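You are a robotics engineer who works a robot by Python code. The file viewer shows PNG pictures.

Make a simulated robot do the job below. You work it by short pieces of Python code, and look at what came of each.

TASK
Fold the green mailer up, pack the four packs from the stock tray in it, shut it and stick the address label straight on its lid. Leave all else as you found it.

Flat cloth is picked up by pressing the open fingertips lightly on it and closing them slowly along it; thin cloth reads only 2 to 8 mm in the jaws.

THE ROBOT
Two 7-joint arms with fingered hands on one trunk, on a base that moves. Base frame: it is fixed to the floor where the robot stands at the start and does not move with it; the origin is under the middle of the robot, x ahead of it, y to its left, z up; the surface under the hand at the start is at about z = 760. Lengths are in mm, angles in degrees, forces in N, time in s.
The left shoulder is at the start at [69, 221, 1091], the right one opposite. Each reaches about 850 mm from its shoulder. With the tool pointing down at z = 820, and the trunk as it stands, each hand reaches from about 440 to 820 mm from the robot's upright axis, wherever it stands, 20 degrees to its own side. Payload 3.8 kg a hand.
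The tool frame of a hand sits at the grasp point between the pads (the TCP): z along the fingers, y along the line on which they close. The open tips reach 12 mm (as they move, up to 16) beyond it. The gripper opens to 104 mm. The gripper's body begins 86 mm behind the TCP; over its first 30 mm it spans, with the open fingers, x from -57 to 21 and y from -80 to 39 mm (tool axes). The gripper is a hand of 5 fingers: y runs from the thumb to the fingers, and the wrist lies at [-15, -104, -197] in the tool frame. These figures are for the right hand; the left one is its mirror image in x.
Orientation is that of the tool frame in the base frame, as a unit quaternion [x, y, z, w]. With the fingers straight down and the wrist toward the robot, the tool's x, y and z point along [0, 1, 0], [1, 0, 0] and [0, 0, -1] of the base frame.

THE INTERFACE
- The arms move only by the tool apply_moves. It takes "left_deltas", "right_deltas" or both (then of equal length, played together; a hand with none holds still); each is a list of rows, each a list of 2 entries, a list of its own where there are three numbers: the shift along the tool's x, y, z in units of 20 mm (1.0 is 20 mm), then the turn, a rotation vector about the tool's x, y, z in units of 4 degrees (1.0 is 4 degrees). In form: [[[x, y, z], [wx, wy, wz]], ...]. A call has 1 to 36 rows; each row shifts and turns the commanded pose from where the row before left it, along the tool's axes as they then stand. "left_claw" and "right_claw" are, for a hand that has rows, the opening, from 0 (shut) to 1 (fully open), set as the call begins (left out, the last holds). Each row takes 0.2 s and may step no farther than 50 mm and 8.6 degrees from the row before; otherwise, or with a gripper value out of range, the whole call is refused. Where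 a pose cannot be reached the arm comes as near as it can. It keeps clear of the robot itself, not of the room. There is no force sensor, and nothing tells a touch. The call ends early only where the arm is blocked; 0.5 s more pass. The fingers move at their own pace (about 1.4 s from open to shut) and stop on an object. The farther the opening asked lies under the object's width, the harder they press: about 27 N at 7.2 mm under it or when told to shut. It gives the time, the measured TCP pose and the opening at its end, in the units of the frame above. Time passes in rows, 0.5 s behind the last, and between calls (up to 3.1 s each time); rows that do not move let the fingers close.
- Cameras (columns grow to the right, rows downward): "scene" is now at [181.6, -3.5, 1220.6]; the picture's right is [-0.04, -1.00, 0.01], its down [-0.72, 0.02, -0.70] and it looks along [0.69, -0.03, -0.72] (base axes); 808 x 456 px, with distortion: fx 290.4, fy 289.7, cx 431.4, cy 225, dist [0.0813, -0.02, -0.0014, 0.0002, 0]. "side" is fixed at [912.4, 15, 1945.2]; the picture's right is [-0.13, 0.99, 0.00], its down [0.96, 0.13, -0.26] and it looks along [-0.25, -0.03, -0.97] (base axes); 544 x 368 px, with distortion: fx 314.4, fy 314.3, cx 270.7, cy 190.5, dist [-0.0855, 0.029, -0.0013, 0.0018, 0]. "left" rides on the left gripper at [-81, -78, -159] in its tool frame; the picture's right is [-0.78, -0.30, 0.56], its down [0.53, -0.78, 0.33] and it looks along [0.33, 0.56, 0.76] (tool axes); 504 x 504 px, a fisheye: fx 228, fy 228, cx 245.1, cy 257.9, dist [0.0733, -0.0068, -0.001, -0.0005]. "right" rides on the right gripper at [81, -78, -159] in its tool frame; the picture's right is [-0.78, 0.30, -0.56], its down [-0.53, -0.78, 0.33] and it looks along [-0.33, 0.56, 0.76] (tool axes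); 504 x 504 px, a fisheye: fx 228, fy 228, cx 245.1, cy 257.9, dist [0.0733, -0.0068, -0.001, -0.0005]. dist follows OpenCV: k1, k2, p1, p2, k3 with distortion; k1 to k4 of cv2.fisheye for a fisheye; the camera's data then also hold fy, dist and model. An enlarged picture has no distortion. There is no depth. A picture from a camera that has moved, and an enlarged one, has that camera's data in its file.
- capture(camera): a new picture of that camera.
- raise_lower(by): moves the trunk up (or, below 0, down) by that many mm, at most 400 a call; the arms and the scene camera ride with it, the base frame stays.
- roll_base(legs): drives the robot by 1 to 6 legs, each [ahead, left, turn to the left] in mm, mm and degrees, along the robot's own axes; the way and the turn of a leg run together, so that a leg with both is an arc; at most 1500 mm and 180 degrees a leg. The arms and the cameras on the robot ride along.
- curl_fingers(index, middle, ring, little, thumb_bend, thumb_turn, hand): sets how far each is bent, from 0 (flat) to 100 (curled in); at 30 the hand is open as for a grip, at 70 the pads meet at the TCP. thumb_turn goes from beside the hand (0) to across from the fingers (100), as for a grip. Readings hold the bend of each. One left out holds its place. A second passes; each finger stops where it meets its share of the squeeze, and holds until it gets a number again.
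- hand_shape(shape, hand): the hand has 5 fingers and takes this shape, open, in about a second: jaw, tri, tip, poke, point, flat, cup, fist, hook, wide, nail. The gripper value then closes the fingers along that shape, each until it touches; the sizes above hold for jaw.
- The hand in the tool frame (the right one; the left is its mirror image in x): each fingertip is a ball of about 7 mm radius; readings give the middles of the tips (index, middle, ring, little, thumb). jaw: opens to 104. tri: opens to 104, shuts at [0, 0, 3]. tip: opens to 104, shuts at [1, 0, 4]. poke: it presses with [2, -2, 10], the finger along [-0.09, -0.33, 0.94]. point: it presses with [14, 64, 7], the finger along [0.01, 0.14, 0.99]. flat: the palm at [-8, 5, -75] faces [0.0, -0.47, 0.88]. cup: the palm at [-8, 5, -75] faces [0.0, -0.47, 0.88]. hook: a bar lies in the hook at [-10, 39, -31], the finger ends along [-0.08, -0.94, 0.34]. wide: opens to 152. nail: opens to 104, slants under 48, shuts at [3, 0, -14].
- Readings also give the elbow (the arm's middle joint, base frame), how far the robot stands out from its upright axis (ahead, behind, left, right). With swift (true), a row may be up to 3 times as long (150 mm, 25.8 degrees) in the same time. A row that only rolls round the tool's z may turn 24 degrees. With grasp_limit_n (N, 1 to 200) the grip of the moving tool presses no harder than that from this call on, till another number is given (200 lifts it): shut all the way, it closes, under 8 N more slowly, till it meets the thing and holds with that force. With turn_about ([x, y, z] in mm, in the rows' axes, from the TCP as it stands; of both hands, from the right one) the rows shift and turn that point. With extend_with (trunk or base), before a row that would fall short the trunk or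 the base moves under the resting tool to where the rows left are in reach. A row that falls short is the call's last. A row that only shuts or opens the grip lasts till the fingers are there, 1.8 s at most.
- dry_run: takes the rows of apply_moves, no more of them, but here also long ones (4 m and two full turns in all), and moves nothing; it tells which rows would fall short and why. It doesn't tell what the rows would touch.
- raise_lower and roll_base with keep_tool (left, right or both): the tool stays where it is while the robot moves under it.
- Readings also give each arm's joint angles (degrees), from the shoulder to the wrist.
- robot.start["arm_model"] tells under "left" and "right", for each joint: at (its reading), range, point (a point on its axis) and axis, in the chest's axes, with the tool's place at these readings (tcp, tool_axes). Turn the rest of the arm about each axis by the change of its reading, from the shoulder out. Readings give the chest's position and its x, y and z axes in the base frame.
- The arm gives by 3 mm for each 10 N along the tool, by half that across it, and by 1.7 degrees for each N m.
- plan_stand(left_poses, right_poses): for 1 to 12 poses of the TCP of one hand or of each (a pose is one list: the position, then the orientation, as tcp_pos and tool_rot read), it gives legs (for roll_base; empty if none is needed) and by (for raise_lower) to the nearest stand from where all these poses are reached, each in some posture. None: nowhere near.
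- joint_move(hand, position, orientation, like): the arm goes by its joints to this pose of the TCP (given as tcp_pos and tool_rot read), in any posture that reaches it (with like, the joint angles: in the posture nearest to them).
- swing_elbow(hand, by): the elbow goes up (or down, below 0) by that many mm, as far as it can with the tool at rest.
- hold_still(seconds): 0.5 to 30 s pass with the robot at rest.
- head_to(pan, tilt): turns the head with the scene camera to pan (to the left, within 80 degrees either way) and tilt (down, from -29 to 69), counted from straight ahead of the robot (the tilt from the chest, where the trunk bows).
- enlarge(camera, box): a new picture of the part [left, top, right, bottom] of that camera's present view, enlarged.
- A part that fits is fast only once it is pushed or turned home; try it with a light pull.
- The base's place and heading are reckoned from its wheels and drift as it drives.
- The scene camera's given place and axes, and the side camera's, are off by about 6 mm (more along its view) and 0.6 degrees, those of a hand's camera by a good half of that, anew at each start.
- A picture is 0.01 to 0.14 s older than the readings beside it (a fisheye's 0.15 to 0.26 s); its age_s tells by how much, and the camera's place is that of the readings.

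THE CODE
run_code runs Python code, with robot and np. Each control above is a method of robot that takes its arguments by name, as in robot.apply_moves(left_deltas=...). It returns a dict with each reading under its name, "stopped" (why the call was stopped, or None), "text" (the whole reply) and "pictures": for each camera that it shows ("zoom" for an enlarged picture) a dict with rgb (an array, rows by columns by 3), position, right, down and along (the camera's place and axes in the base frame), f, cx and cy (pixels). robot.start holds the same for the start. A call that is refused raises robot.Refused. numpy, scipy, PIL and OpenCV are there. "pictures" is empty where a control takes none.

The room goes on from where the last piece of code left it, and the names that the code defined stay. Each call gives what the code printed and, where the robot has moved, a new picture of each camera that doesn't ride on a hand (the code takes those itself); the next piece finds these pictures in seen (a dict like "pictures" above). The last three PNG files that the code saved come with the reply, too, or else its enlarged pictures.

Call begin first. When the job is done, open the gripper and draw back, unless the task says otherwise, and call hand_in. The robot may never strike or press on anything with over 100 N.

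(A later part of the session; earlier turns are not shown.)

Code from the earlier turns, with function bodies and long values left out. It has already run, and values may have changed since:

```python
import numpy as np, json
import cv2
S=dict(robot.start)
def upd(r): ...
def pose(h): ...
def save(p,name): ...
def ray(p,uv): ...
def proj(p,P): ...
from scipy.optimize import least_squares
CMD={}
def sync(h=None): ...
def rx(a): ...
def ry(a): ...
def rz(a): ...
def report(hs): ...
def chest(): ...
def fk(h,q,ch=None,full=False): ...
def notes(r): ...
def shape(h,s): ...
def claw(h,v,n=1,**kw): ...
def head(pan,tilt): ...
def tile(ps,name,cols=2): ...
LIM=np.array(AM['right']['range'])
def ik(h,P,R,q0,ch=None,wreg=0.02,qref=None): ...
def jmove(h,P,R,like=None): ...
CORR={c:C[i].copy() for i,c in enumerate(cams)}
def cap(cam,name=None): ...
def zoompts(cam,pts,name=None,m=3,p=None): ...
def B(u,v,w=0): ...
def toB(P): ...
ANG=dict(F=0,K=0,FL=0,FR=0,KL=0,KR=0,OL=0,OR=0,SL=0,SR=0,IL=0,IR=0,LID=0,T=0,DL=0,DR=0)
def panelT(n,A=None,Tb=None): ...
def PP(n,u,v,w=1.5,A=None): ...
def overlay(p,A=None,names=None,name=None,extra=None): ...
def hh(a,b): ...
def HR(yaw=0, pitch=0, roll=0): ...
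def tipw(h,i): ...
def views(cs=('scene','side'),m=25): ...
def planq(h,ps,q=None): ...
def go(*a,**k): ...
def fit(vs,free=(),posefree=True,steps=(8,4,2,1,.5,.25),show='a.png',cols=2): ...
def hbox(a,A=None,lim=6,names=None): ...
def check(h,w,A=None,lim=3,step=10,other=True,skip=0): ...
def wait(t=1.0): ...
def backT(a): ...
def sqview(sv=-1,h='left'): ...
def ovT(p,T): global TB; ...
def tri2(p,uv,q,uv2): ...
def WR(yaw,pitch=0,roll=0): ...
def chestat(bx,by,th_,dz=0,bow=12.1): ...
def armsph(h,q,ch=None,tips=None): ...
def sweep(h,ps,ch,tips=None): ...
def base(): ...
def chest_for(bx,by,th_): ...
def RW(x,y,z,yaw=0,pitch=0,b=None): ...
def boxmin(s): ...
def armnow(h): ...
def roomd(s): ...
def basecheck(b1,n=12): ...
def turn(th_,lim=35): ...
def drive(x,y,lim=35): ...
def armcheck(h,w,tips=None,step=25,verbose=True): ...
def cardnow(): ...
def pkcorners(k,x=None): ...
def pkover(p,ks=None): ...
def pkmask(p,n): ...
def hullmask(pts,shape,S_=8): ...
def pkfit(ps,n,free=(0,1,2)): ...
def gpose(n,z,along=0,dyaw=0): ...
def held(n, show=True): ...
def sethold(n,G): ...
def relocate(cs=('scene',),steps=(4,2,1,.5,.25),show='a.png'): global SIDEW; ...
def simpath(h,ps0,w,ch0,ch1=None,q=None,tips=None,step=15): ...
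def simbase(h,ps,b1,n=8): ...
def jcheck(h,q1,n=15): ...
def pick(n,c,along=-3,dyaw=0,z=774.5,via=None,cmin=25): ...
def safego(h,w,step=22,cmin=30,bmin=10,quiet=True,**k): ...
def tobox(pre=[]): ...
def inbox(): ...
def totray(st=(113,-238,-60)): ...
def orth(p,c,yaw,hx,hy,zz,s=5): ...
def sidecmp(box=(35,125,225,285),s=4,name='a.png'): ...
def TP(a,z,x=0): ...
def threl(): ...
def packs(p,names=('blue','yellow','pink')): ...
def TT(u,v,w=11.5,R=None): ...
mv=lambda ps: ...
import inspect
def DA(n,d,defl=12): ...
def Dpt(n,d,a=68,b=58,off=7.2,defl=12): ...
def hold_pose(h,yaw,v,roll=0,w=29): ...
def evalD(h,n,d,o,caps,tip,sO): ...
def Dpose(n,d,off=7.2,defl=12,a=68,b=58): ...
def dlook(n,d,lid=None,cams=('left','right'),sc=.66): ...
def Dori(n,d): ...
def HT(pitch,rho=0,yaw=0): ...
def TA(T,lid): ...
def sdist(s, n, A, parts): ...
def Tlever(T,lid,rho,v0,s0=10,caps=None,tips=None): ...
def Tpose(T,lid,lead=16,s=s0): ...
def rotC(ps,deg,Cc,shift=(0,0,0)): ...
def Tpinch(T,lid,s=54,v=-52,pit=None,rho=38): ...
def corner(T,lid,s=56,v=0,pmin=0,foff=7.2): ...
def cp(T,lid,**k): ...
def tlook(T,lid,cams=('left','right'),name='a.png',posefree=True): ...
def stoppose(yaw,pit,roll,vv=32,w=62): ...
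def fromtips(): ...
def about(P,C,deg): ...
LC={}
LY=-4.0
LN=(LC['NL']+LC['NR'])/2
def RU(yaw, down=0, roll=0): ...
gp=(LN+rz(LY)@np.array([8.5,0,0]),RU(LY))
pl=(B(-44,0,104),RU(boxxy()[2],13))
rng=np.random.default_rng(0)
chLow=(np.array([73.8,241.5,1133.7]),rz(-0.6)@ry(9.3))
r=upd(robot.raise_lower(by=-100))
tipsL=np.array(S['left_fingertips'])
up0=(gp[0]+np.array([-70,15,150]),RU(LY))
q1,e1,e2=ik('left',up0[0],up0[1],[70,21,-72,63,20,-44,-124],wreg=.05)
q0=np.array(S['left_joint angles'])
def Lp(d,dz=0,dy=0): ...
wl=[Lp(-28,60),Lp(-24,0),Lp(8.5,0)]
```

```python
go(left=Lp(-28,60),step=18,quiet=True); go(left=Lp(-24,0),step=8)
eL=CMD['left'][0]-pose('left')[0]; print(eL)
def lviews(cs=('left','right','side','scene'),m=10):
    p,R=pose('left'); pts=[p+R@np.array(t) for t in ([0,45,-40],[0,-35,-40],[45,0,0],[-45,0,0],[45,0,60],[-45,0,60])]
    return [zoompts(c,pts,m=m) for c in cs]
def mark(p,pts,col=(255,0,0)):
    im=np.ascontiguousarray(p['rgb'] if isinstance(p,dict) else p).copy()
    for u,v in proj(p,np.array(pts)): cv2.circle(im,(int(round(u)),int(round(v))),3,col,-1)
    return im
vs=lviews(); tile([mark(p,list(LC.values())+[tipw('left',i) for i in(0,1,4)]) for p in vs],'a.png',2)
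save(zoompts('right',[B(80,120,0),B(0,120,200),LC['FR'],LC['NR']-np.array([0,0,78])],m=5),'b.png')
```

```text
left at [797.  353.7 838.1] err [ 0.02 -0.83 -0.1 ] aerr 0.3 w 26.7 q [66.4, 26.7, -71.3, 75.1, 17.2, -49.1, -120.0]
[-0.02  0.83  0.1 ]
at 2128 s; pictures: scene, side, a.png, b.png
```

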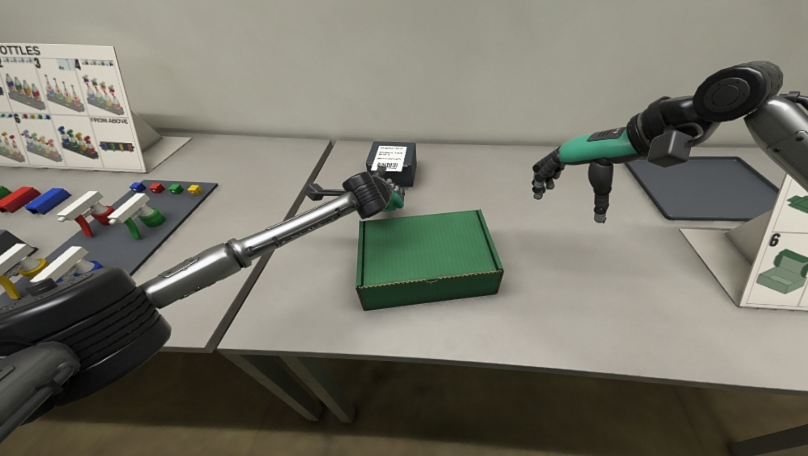

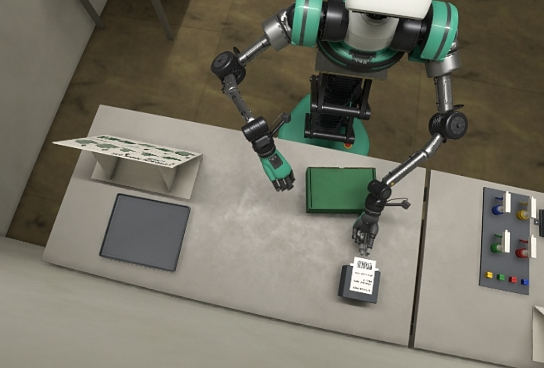

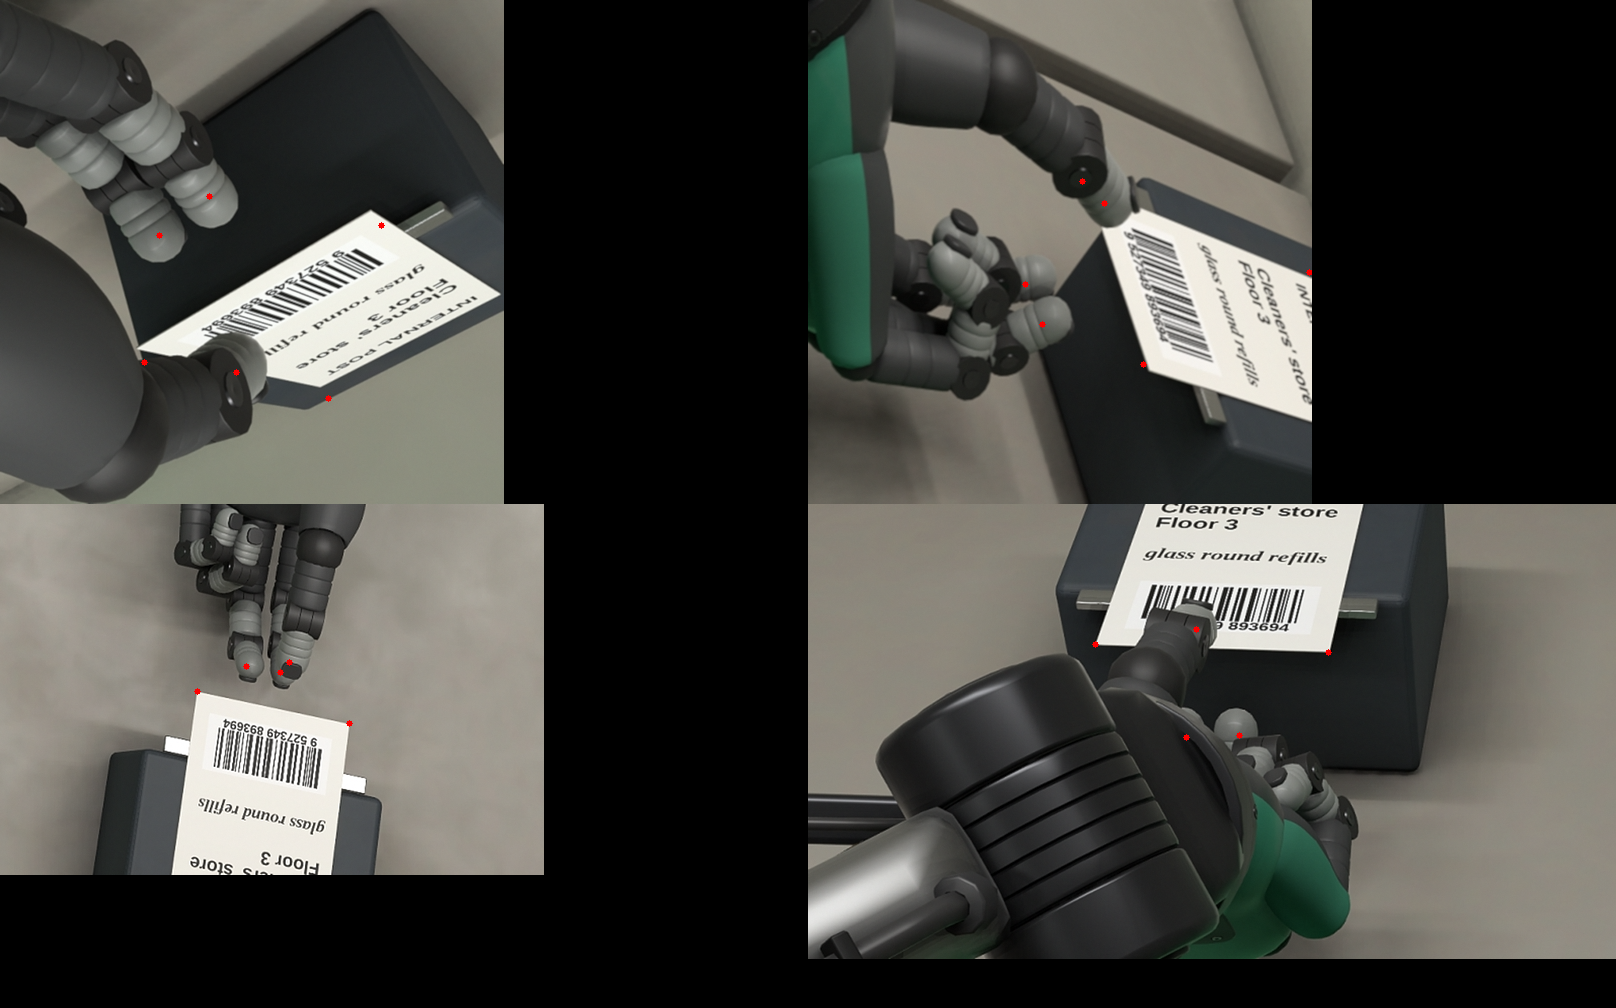

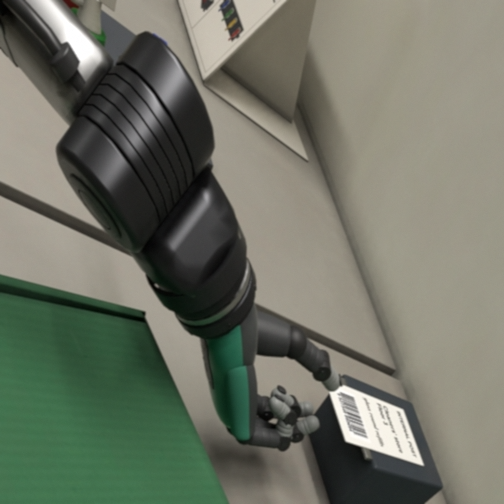

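```python
LW,LL=76.,113.7
LM={'NL':[0,LW/2,0],'NR':[0,-LW/2,0],'FR':[LL,-LW/2,0],'FL':[LL,LW/2,0]}
def labelfit(obs,T0,level=False):
    # obs: list of (picture, {corner:uv}); returns 4x4 pose of the label (origin near-edge centre, x along its length, z up)
    def mk(x):
        T=np.eye(4); T[:3,:3]=T0[:3,:3]@cv2.Rodrigues(np.radians(x[3:]))[0]; T[:3,3]=T0[:3,3]+x[:3]; return T
    def f(x):
        T=mk(x); r=[]
        for p,o in obs:
            for k,uv in o.items():
                X=T[:3,:3]@np.array(LM[k])+T[:3,3]; oo,d=ray(p,uv); r+=list((X-oo)-d*((X-oo)@d))
        return np.array(r+list(x[3:5]*(3 if level else .01)))
    s=least_squares(f,np.zeros(6)); return mk(s.x),float(np.sqrt(np.mean(s.fun**2)))
TL0=np.eye(4); TL0[:3,:3]=rz(LY); TL0[:3,3]=LN
pl_=zoompts('left',list(LC.values()),m=8); save(pl_,'a.png')
for lev in(False,True):
    T,r=labelfit([(vs[0],{'NL':(370,211),'NR':(137,347),'FR':(320,387),'FL':(501,294)})],TL0,lev); print(np.round(T[:3,3]-LN,1),np.round(np.degrees(cv2.Rodrigues(TL0[:3,:3].T@T[:3,:3])[0].ravel()),1),r)
print(CORR)
```

```text
[-0.1 -0.9 -5.1] [ 0.1 -0.3 -0.2] 0.08975288855001218
[-0.5 -0.6 -4.7] [ 0.  -0.1 -0.2] 0.1400989712006524
{'left': array([ 0.44, -1.93, -2.94, -0.06,  0.13, -0.18]), 'right': array([-0.07, -0.83, -0.58,  0.33, -0.06,  0.27]), 'scene': array([-2.19, -2.01, -3.89, -0.35, -0.29,  0.16]), 'side': array([ 0.08, -0.77,  1.57,  0.07,  0.26,  0.2 ])}
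at 2128 s; pictures: a.png
```

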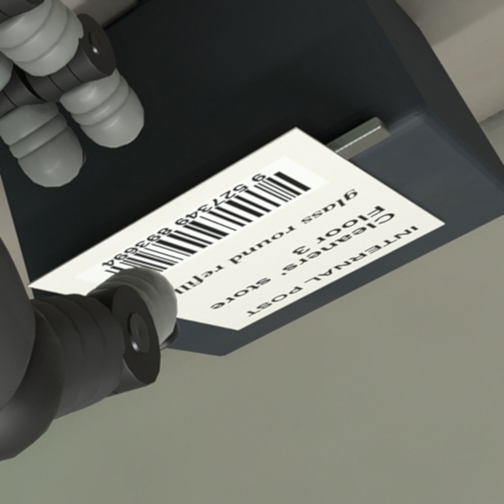

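```python
LNh=T[:3,3].copy()
def Lp(d,dz=0,dy=0): return (LNh+rz(LY)@np.array([d,dy,dz],float)+eL,RU(LY))
go(left=Lp(-24,0),step=4,quiet=True); go(left=Lp(7.5,0),step=5)
print(rz(-LY)@(pose('left')[0]-LNh))
vs=lviews(); tile(vs,'a.png',2)
```

```text
left at [827.7 352.  833.1] err [-0.21 -0.52 -0.47] aerr 0.4 w 26.7 q [68.9, 21.3, -71.5, 63.6, 19.8, -44.0, -123.6]
[ 7.25  0.29 -0.37]
at 2131 s; pictures: scene, side, a.png
```

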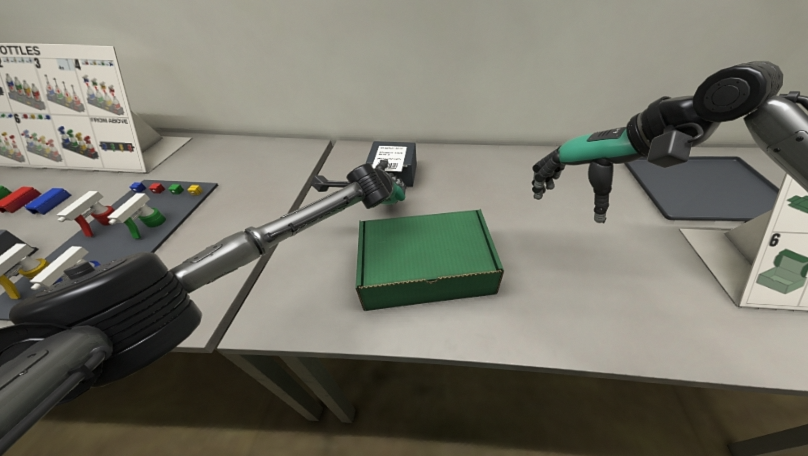

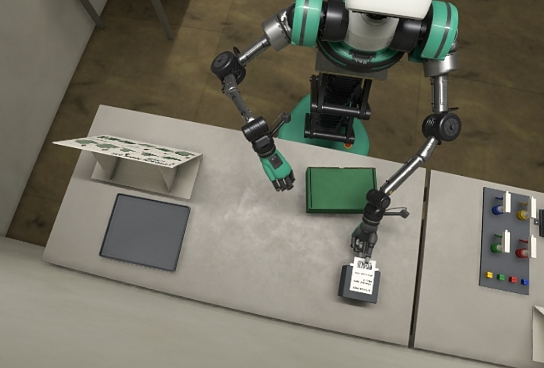

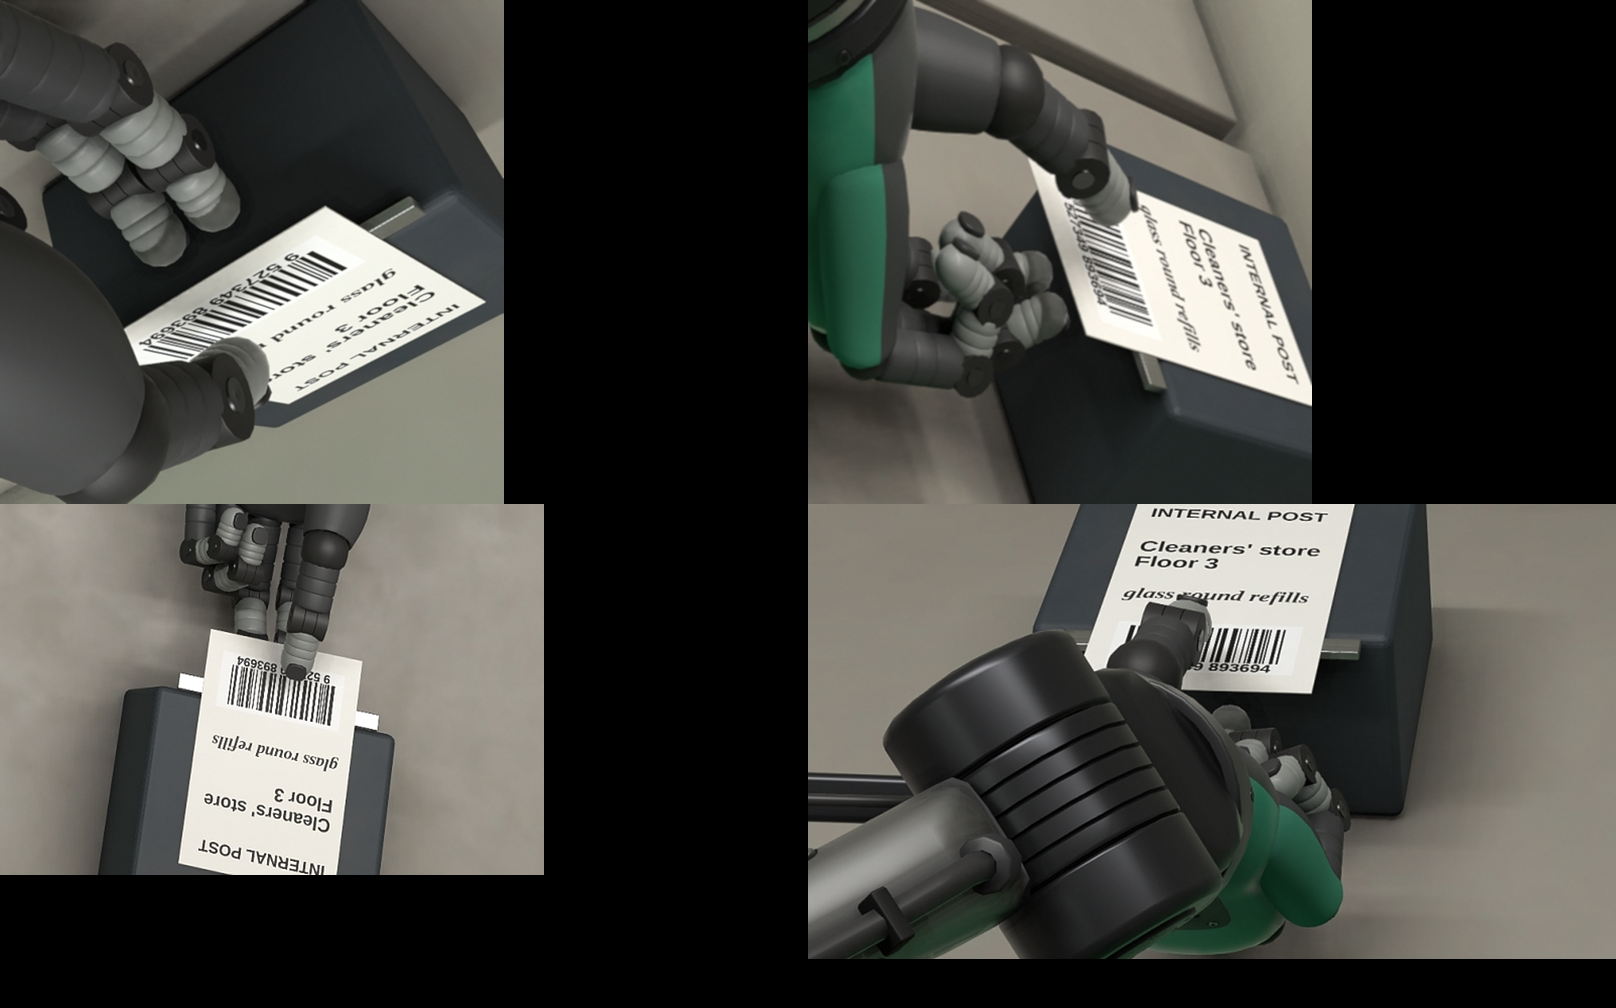

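```python
go(left=Lp(9,0.3),step=3,quiet=True)
claw('left',0.12,3); print(S['left_fingertips'][0],S['left_fingertips'][1],S['left_fingertips'][4])
claw('left',0.0,4); wait(1); print(S['left_fingertips'][0],S['left_fingertips'][1],S['left_fingertips'][4]); report(['left'])
vs=lviews(); tile(vs,'a.png',2)
```

```text
[-8.8, 13.5, 3.9] [8.7, 12.4, 4.2] [0.3, -13.7, 2.8]
[-7.4, 3.2, 3.0] [8.9, 3.4, 2.7] [1.0, -5.0, 2.2]
left at [828.3 352.8 832.7] err [-1.1   0.38 -1.17] aerr 0.3 w 0.1 q [69.2, 20.9, -71.5, 63.0, 20.1, -44.0, -123.9]
at 2135 s; pictures: scene, side, a.png
```

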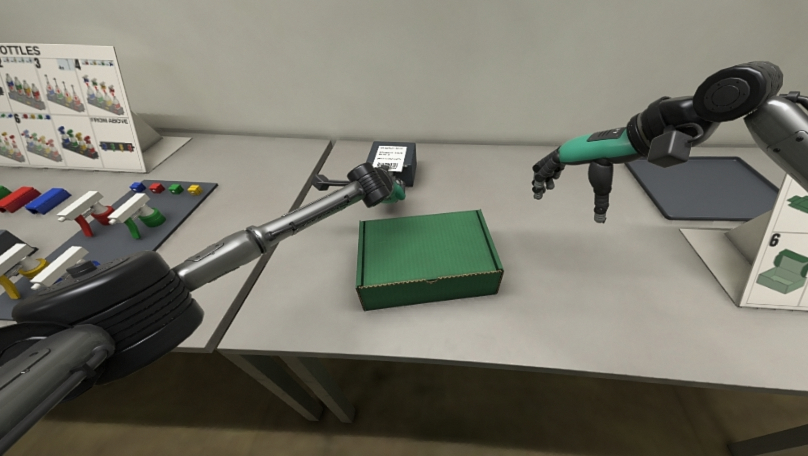

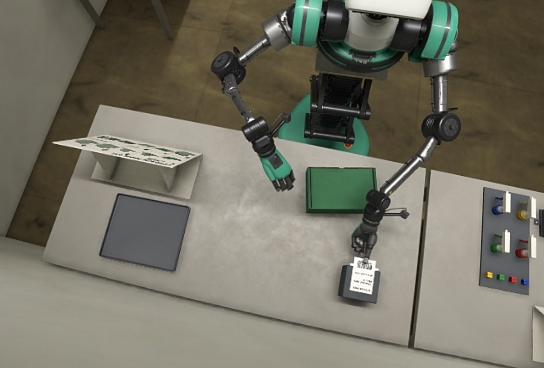

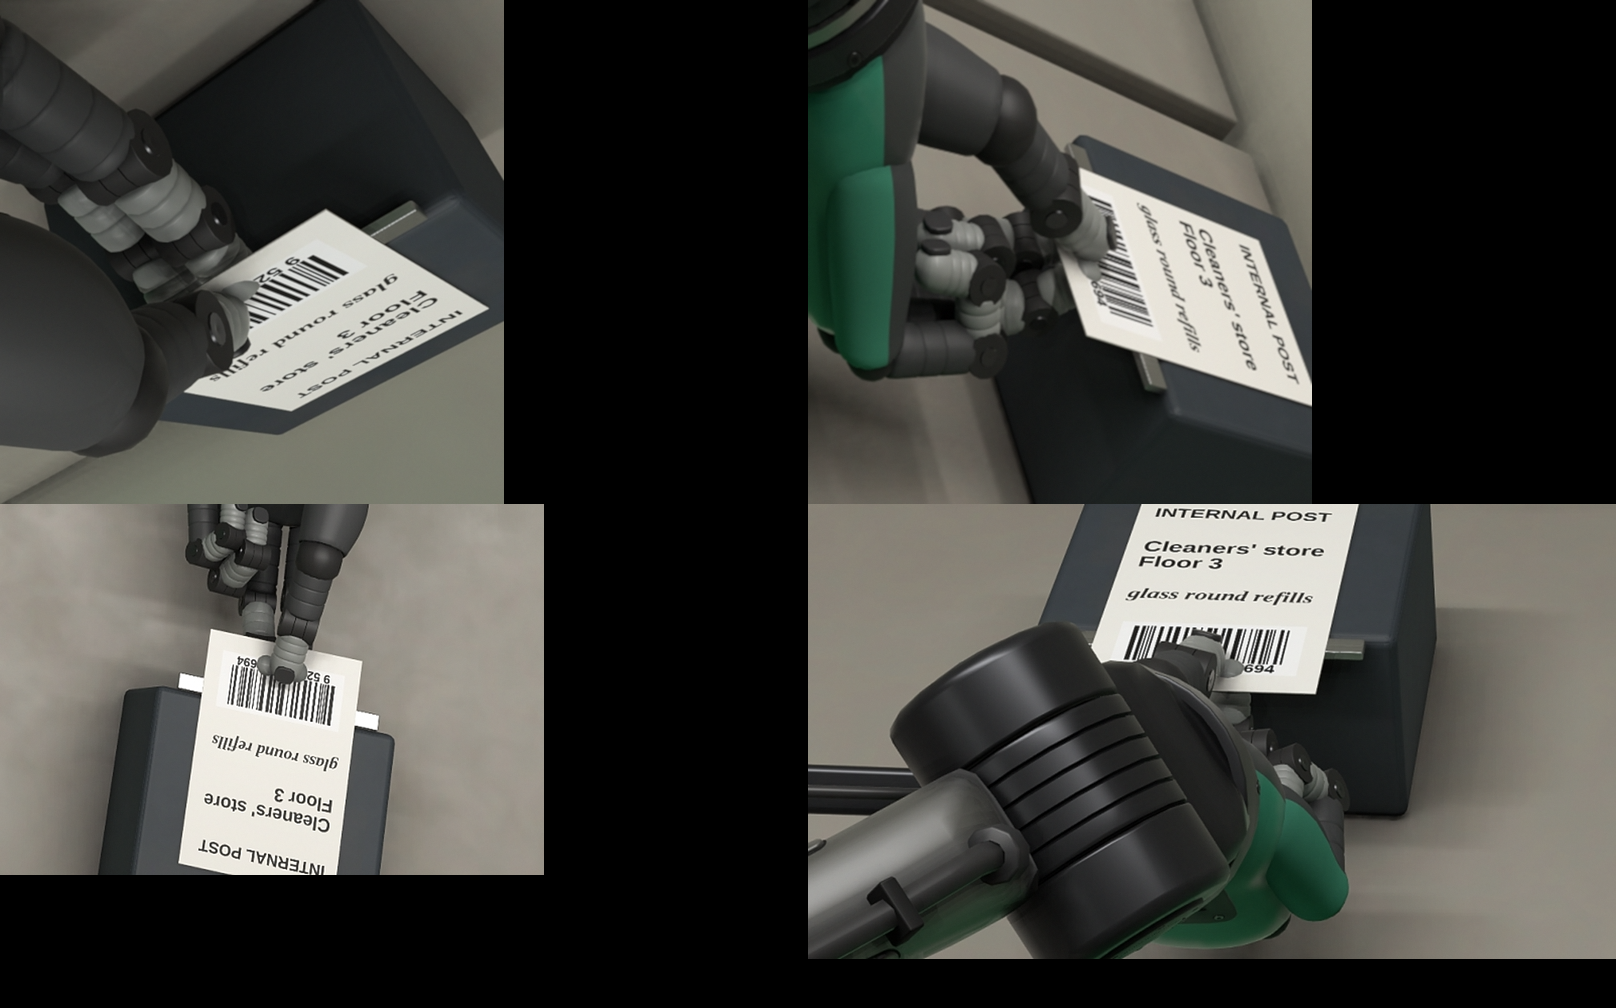

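```python
go(left=[Lp(6,1.5),Lp(-1,4.5)],step=1.5)
print(S['left_fingertips'][0],S['left_fingertips'][1],S['left_fingertips'][4])
vs=lviews(m=14); tile([mark(p,list(LC.values())) for p in vs],'a.png',2)
```

```text
left at [818.7 352.3 837.9] err [-0.73 -0.81 -0.17] aerr 0.4 w 0.1 q [68.3, 23.1, -71.4, 67.7, 19.2, -46.1, -122.5]
[-11.4, 1.9, 3.2] [9.0, 4.1, 4.4] [1.0, -5.0, 2.2]
at 2138 s; pictures: scene, side, a.png
```

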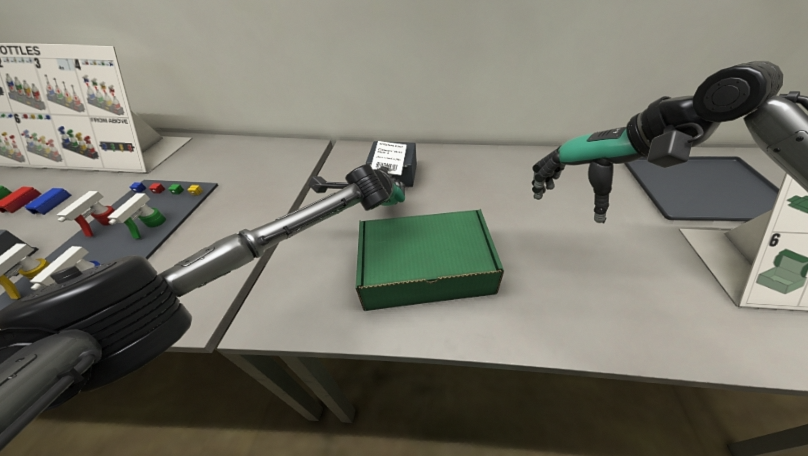

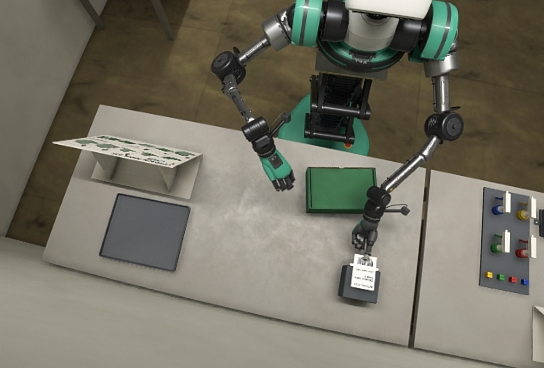

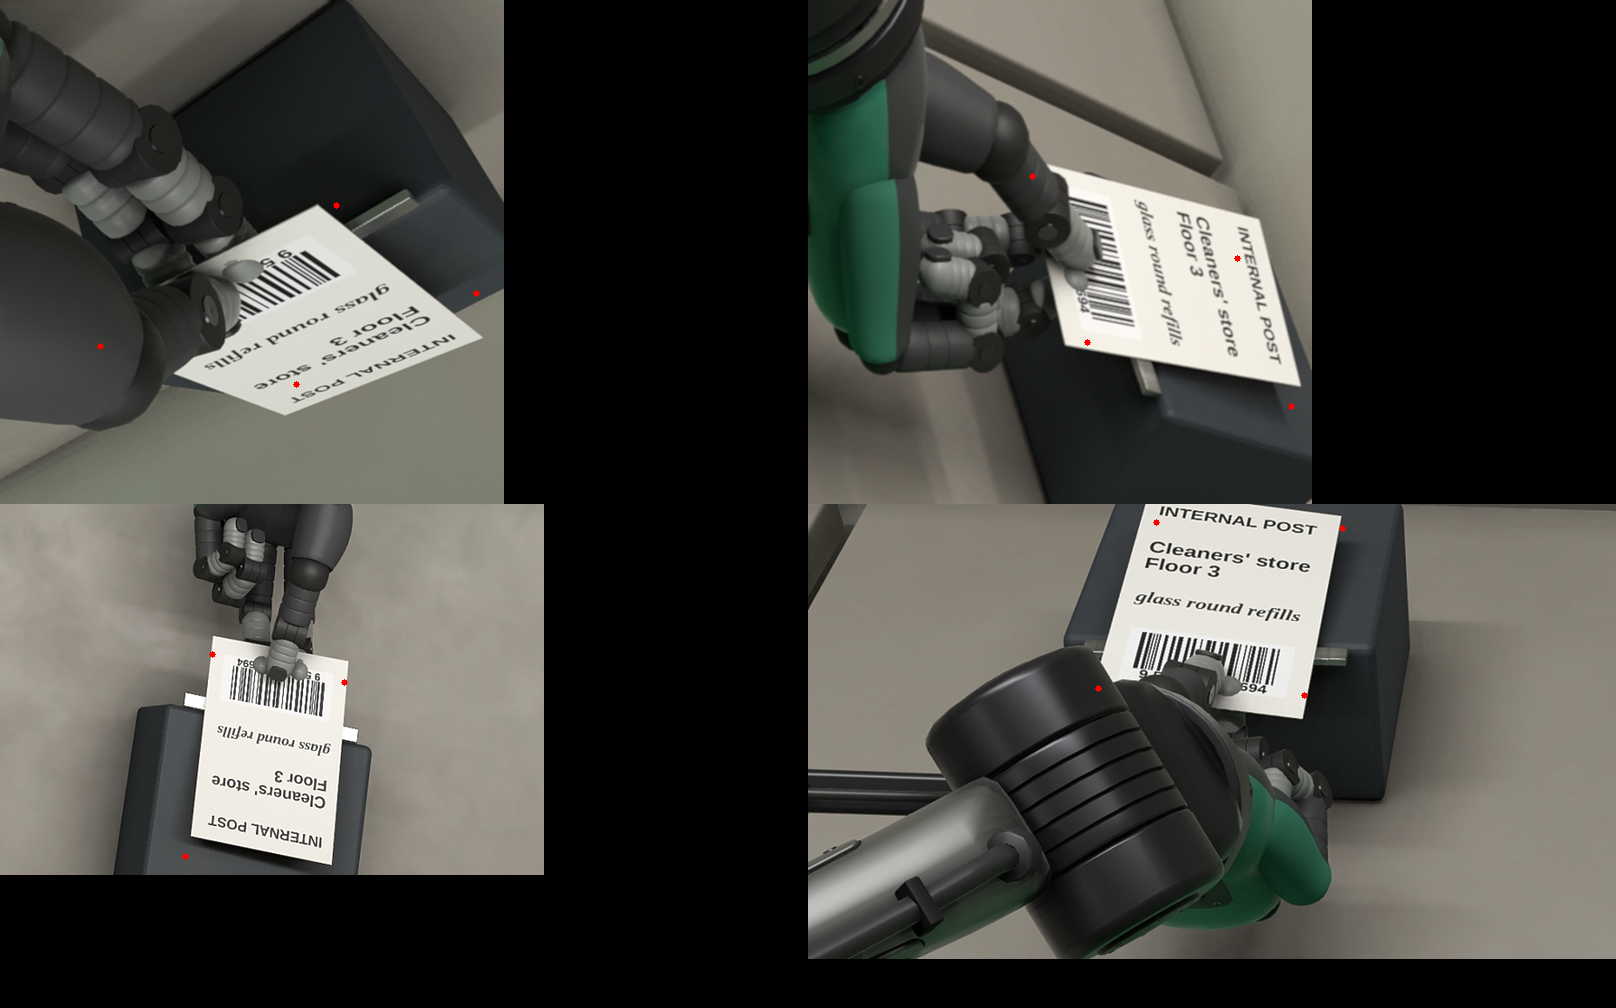

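```python
go(left=[Lp(-8,20),Lp(-30,70)],step=6)
print(S['left_fingertips'][0],S['left_fingertips'][1],S['left_fingertips'][4])
def labelcorners(p,T,show=False):
    # refine the visible label outline: threshold the bright paper, fit lines to the four sides near the prediction
    g=p['rgb'].astype(np.float32).min(2); g=cv2.GaussianBlur(g,(0,0),.8)
    C=[T[:3,:3]@np.array(LM[k])+T[:3,3] for k in('NL','NR','FR','FL')]; uv=proj(p,np.array(C)); out=[]
    return uv
def lv2(cs=('left','right','side','scene'),m=6):
    p,R=pose('left'); pts=[p+R@np.array([x,y,z]) for x in(-50,50) for y in(-28,15) for z in(-18,115)]
    return [zoompts(c,pts,m=m) for c in cs]
vs=lv2(); tile(vs,'a.png',2)
```

```text
left at [789.6 355.1 903.2] err [-0.9  -0.04 -0.37] aerr 0.3 w 0.1 q [70.7, 30.4, -69.3, 83.7, 23.0, -56.8, -122.9]
[-9.2, 3.7, 4.3] [9.0, 4.1, 4.4] [1.0, -5.1, 1.8]
at 2141 s; pictures: scene, side, a.png
```

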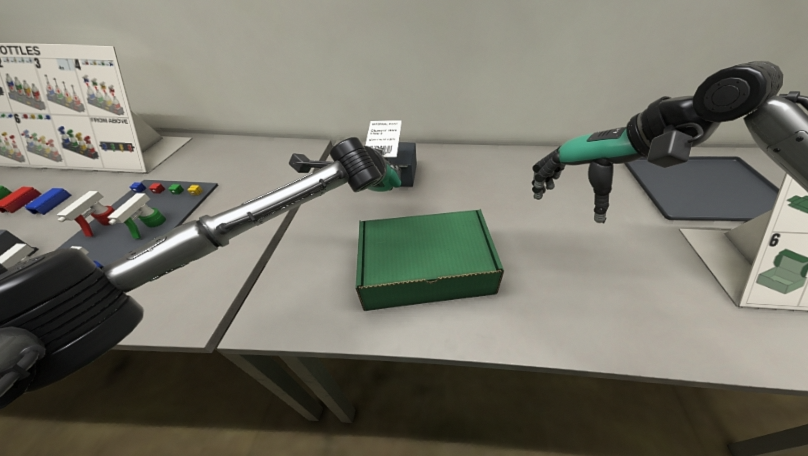

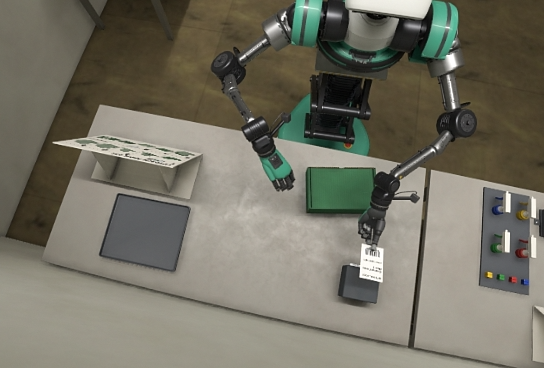

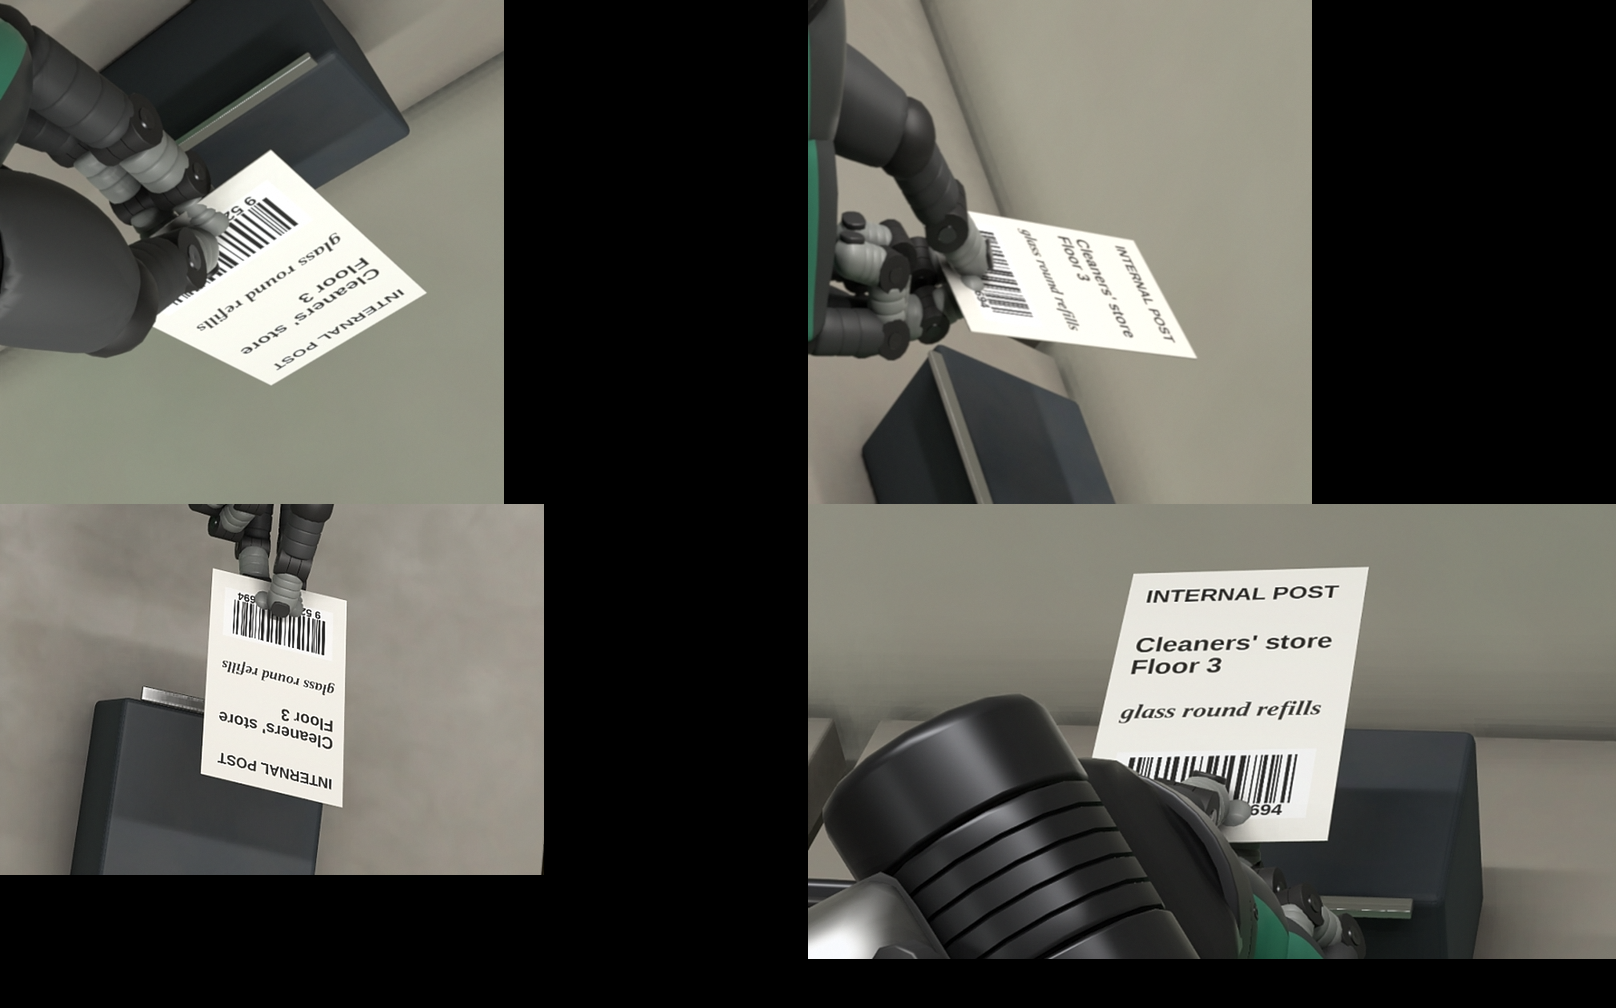

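```python
def lcorn(T): return np.array([T[:3,:3]@np.array(LM[k])+T[:3,3] for k in('NL','NR','FR','FL')])
def ledges(p,T,rng_=14,thr=.35):
    # search across each predicted side for the step from bright paper to anything darker
    g=cv2.GaussianBlur(p['rgb'].astype(np.float32).min(2),(0,0),.7); C=lcorn(T); uv=proj(p,C); cen=uv.mean(0); out=[]
    white=np.percentile(cv2.remap(g,*[proj(p,np.array([T[:3,:3]@np.array([a,b,0])+T[:3,3] for a in np.linspace(10,105,12) for b in np.linspace(-33,33,8)]))[:,i:i+1].astype(np.float32) for i in(0,1)],cv2.INTER_LINEAR),75)
    for i in range(4):
        a,b=uv[i],uv[(i+1)%4]; d=(b-a)/np.linalg.norm(b-a); n=np.array([-d[1],d[0]]); n*=np.sign(n@((a+b)/2-cen))
        for t in np.linspace(.06,.94,16):
            c=proj(p,C[i]+(C[(i+1)%4]-C[i])*t)[0]; ss=np.arange(rng_,-rng_,-.25); P=(c+ss[:,None]*n).astype(np.float32)
            if P.min()<1 or P[:,0].max()>g.shape[1]-2 or P[:,1].max()>g.shape[0]-2: continue
            v=cv2.remap(g,P[:,:1],P[:,1:],cv2.INTER_LINEAR).ravel(); k=np.argmax(v>white*.9)
            if k<12 or v[k]<=white*.9: continue
            bg=v[max(0,k-20):k-8].mean(); mid=(bg+white)/2; j=k
            while j>0 and v[j]>mid: j-=1
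            out.append((i,P[j]+(P[j+1]-P[j])*np.clip((mid-v[j])/(v[j+1]-v[j]+1e-6),0,1)))
    return out
def lfit(vs,T0,rngs=(22,10,5),level=None):
    T=T0.copy()
    for rg in rngs:
        obs=[(ray(p,uv),i) for p in vs for i,uv in ledges(p,T,rg)]
        O=np.array([o[0][0] for o in obs]); D=np.array([o[0][1] for o in obs]); I=np.array([o[1] for o in obs]); T1=T.copy()
        def mk(x):
            X=np.eye(4); X[:3,:3]=T1[:3,:3]@cv2.Rodrigues(np.radians(x[3:]))[0]; X[:3,3]=T1[:3,3]+x[:3]; return X
        def f(x):
            C=lcorn(mk(x)); A_=C[I]; E=C[(I+1)%4]-A_; N=np.cross(E,D); N/=np.linalg.norm(N,axis=1)[:,None]
            return np.concatenate([((A_-O)*N).sum(1),x*.01])
        s=least_squares(f,np.zeros(6),loss='cauchy',f_scale=.4*rg/5); T=mk(s.x)
    return T,len(obs),round(float(np.median(np.abs(s.fun))),2)
def eul(R): return np.round([np.degrees(np.arctan2(R[1,0],R[0,0])),np.degrees(np.arcsin(R[2,0])),np.degrees(np.arcsin(R[2,1]))],1)
def Tt(h): p,R=pose(h); T=np.eye(4); T[:3,:3]=R; T[:3,3]=p; return T
def ldraw(p,T):
    im=np.ascontiguousarray(p['rgb']).copy(); C=lcorn(T); pts=np.concatenate([np.linspace(C[i],C[(i+1)%4],6) for i in range(4)])
    cv2.polylines(im,[np.round(proj(p,pts)*8).astype(np.int32)],True,(255,0,0),1,cv2.LINE_AA,3); return im
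T0=np.eye(4); T0[:3,:3]=rz(LY)@ry(-14); T0[:3,3]=pose('left')[0]+np.array([-9,0,0])
T1,r=labelfit([(vs[0],{'NL':(270,150),'FL':(426,293),'FR':(271,385)}),(vs[2],{'NR':(213,65),'NL':(347,96),'FL':(343,303),'FR':(201,270)})],T0)
print(np.round(T1[:3,3],1),eul(T1[:3,:3]),r)
for sub in([0],[1,2,3]):
    T2,n,r=lfit([vs[i] for i in sub],T1); print(sub,np.round(T2[:3,3],1),eul(T2[:3,:3]),n,r)
TG=np.linalg.inv(Tt('left'))@lfit(vs[:1],T1)[0]
def inhand(show=False):
    global TG
    p=lv2(('left',))[0]; T,n,r=lfit([p],Tt('left')@TG,(30,14,6)); TG=np.linalg.inv(Tt('left'))@T
    Rr=RU(0)@TG[:3,:3]; print('in hand',np.round(TG[:3,3],1),'yaw/up/roll',eul(Rr),n,r,S['left_fingertips'][0],S['left_fingertips'][1],S['left_fingertips'][4]); return p,T
p,T=inhand(); wait(3); p,T=inhand(); wait(3); p,T=inhand()
tile([ldraw(p,T)],'a.png',1)
```

```text
[781.3 355.8 899.9] [-4.  14.8 -4.6] 0.7018267600617775
[0] [779.9 355.2 899.6] [-4.2 14.9 -4.9] 46 0.01
[1, 2, 3] [782.7 356.  900.7] [-4.2 15.8 -3.7] 142 0.15
in hand [ 0.6  3.6 -9.7] yaw/up/roll [ 0.  14.7 -4.8] 46 0.01 [-9.2, 3.7, 4.3] [9.0, 4.1, 4.4] [1.0, -5.1, 1.8]
in hand [ 1.2  3.5 -9.7] yaw/up/roll [ 0.8 14.8 -3.8] 46 0.01 [-6.5, 4.1, 3.7] [9.0, 4.1, 4.4] [0.8, -5.2, 2.2]
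Traceback (most recent call last):
  File "code267", line 45, in <module>
    p,T=inhand(); wait(3); p,T=inhand(); wait(3); p,T=inhand()
                                                      ~~~~~~^^
  File "code267", line 43, in inhand
    p=lv2(('left',))[0]; T,n,r=lfit([p],Tt('left')@TG,(30,14,6)); TG=np.linalg.inv(Tt('left'))@T
                               ~~~~^^^^^^^^^^^^^^^^^^^^^^^^^^^^^
  File "code267", line 21, in lfit
    obs=[(ray(p,uv),i) for p in vs for i,uv in ledges(p,T,rg)]
                                               ~~~~~~^^^^^^^^
  File "code267", line 16, in ledges
    out.append((i,P[j]+(P[j+1]-P[j])*np.clip((mid-v[j])/(v[j+1]-v[j]+1e-6),0,1)))
                        ~^^^^^
IndexError: index 48 is out of bounds for axis 0 with size 48
at 2147 s; pictures: scene, side, 2465_zoom.png, 2468_zoom.png, 2471_zoom.png
```

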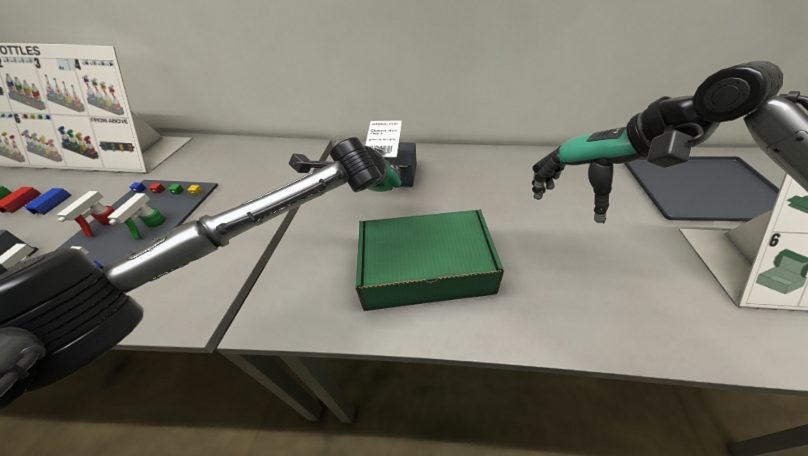

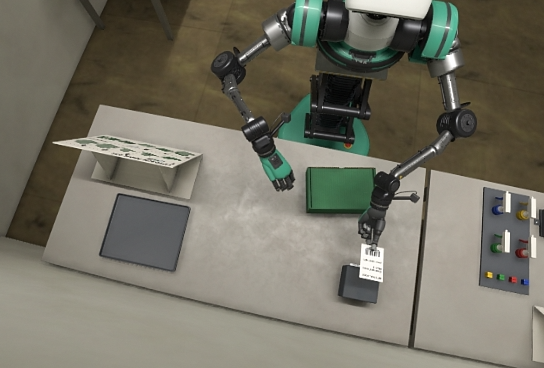

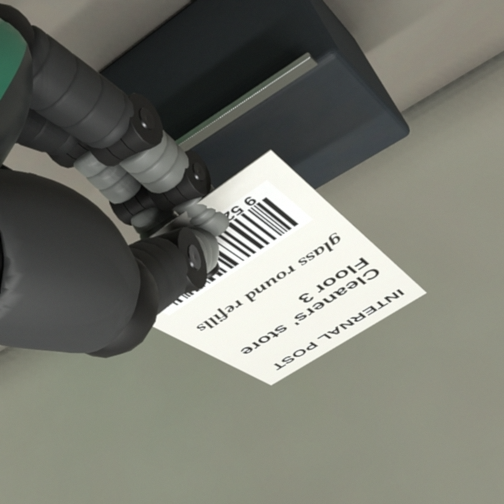

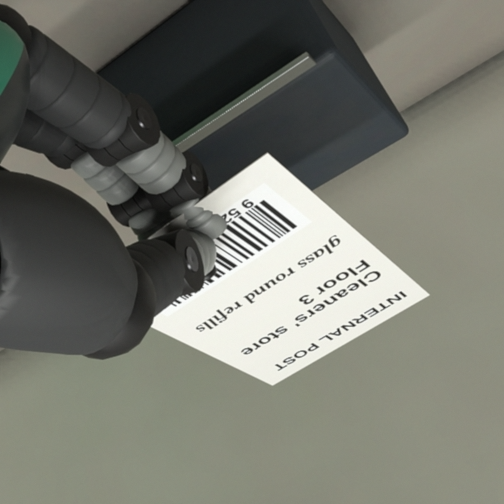

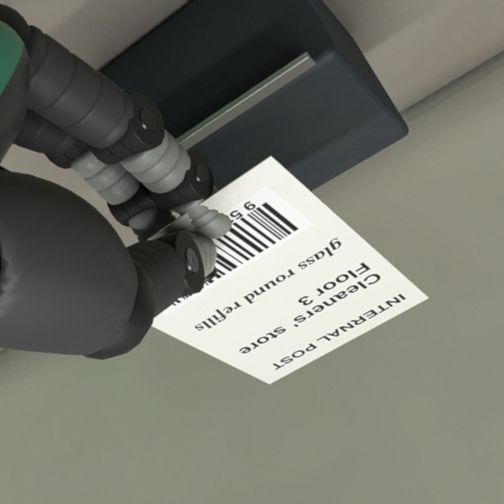

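```python
src=inspect.getsource(ledges).replace("if k<12 or v[k]<=white*.9: continue","if k<12 or k>len(v)-3 or v[k]<=white*.9: continue"); exec(src)
safego('left',Lp(-80,80),step=10)
r=upd(robot.raise_lower(by=100)); print(r['stopped'],notes(r)); sync(); head(0,44)
shape('right','tip'); claw('right',0.3,3); wait(1.5); tipsR=np.array(S['right_fingertips']); print(tipsR)
p,T=inhand()
vs=views(); fit(vs,free=('LID',),steps=(1,.5,.25),show=None)
print('lid top',toB(PP('LID',157.5,0,0)),toB(PP('LID',312,0,0)))
def Llay(al,dz=0,du=0,dv=0,dyaw=0,roll=0):
    # pose of the left TCP so that the label, tilted by al, has its far edge dz above its final place
    Tl=panelT('LID'); c=PP('LID',157.5+77.25,0,0); ex=-Tl[:3,0]; ez=-Tl[:3,2]; ey=np.cross(ez,ex); F=np.array([ex,ey,ez]).T@rz(dyaw)
    far=c+F@np.array([LL/2+du,dv,dz]); Rl=F@ry(al)@rx(roll); X=np.eye(4); X[:3,:3]=Rl; X[:3,3]=far-Rl@np.array([LL,0,0])
    H=X@np.linalg.inv(TG); return (H[:3,3],H[:3,:3])
psP=(B(50,0,95),HR(88,0,0)); qP,_,e_=planq('right',psP); sP=armsph('right',qP); print(np.round(qP),e_)
for al in(9,12,15):
    ps=Llay(al); q,el,e_=planq('left',ps); s=armsph('left',q); print(al,np.round(toB(ps[0]),1),np.round(q),round(e_,1),hbox(s,lim=12,names=['LID','F']),hh(s,sP))
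tile([ldraw(p,T)]+[overlay(v,names=['LID']) for v in vs],'a.png',2)
```

```text
[  69.   37.  -70.   98.   22.  -63. -118.] (0.0, 630.2, 46) {'card': 630.2, 'box': 34, 'disp': 62.1, 'nb': 136.4, 'table': 107.4}
None []
[[ -0.4  21.7   4.2]
 [ -9.2  -3.8 -47.3]
 [-24.7  -7.1 -55.2]
 [-36.8  -8.3 -62.3]
 [  0.6 -24.3   3. ]]
in hand [ -1.    0.5 -10.4] yaw/up/roll [-0.9  8.9 -3.9] 47 0.01 [-7.8, 3.7, 4.1] [9.0, 2.8, 4.3] [0.8, -5.7, 2.0]
fit {'x': 577.7, 'y': 252.3, 'a': 7.2, 'LID': 92.5} 4813
lid top [81.53 -0.   81.17] [-72.95  -0.    78.88]
[ 63.  -2. -42.  32.  70. -76. -79.] 0.29253201254935113
9 [-41.3  -0.7  94.4] [ 49.  16. -82.  97.  11. -90. -95.] 0.0 LID:mid1 -2, LID:mid0 -1, LID:mid2 -0, F:mid0 -5, F:mid1 -4, F:ring0 0 (72.0, 'wrist', 'fore')
12 [-40.5  -0.7  99.7] [ 51.  17. -81.  97.  16. -91. -97.] 0.0 LID:mid1 4, LID:mid0 5, LID:mid2 6, F:mid0 2, F:mid1 3, F:ring0 7 (65.1, 'wrist', 'fore')
15 [-39.3  -0.7 105. ] [ 52.  17. -80.  97.  20. -92. -98.] 0.0 LID:mid1 11, LID:mid0 12, LID:mid2 12, F:mid0 10, F:mid1 10 (56.9, 'wrist', 'fore')
at 2156 s; pictures: scene, side, a.png
```

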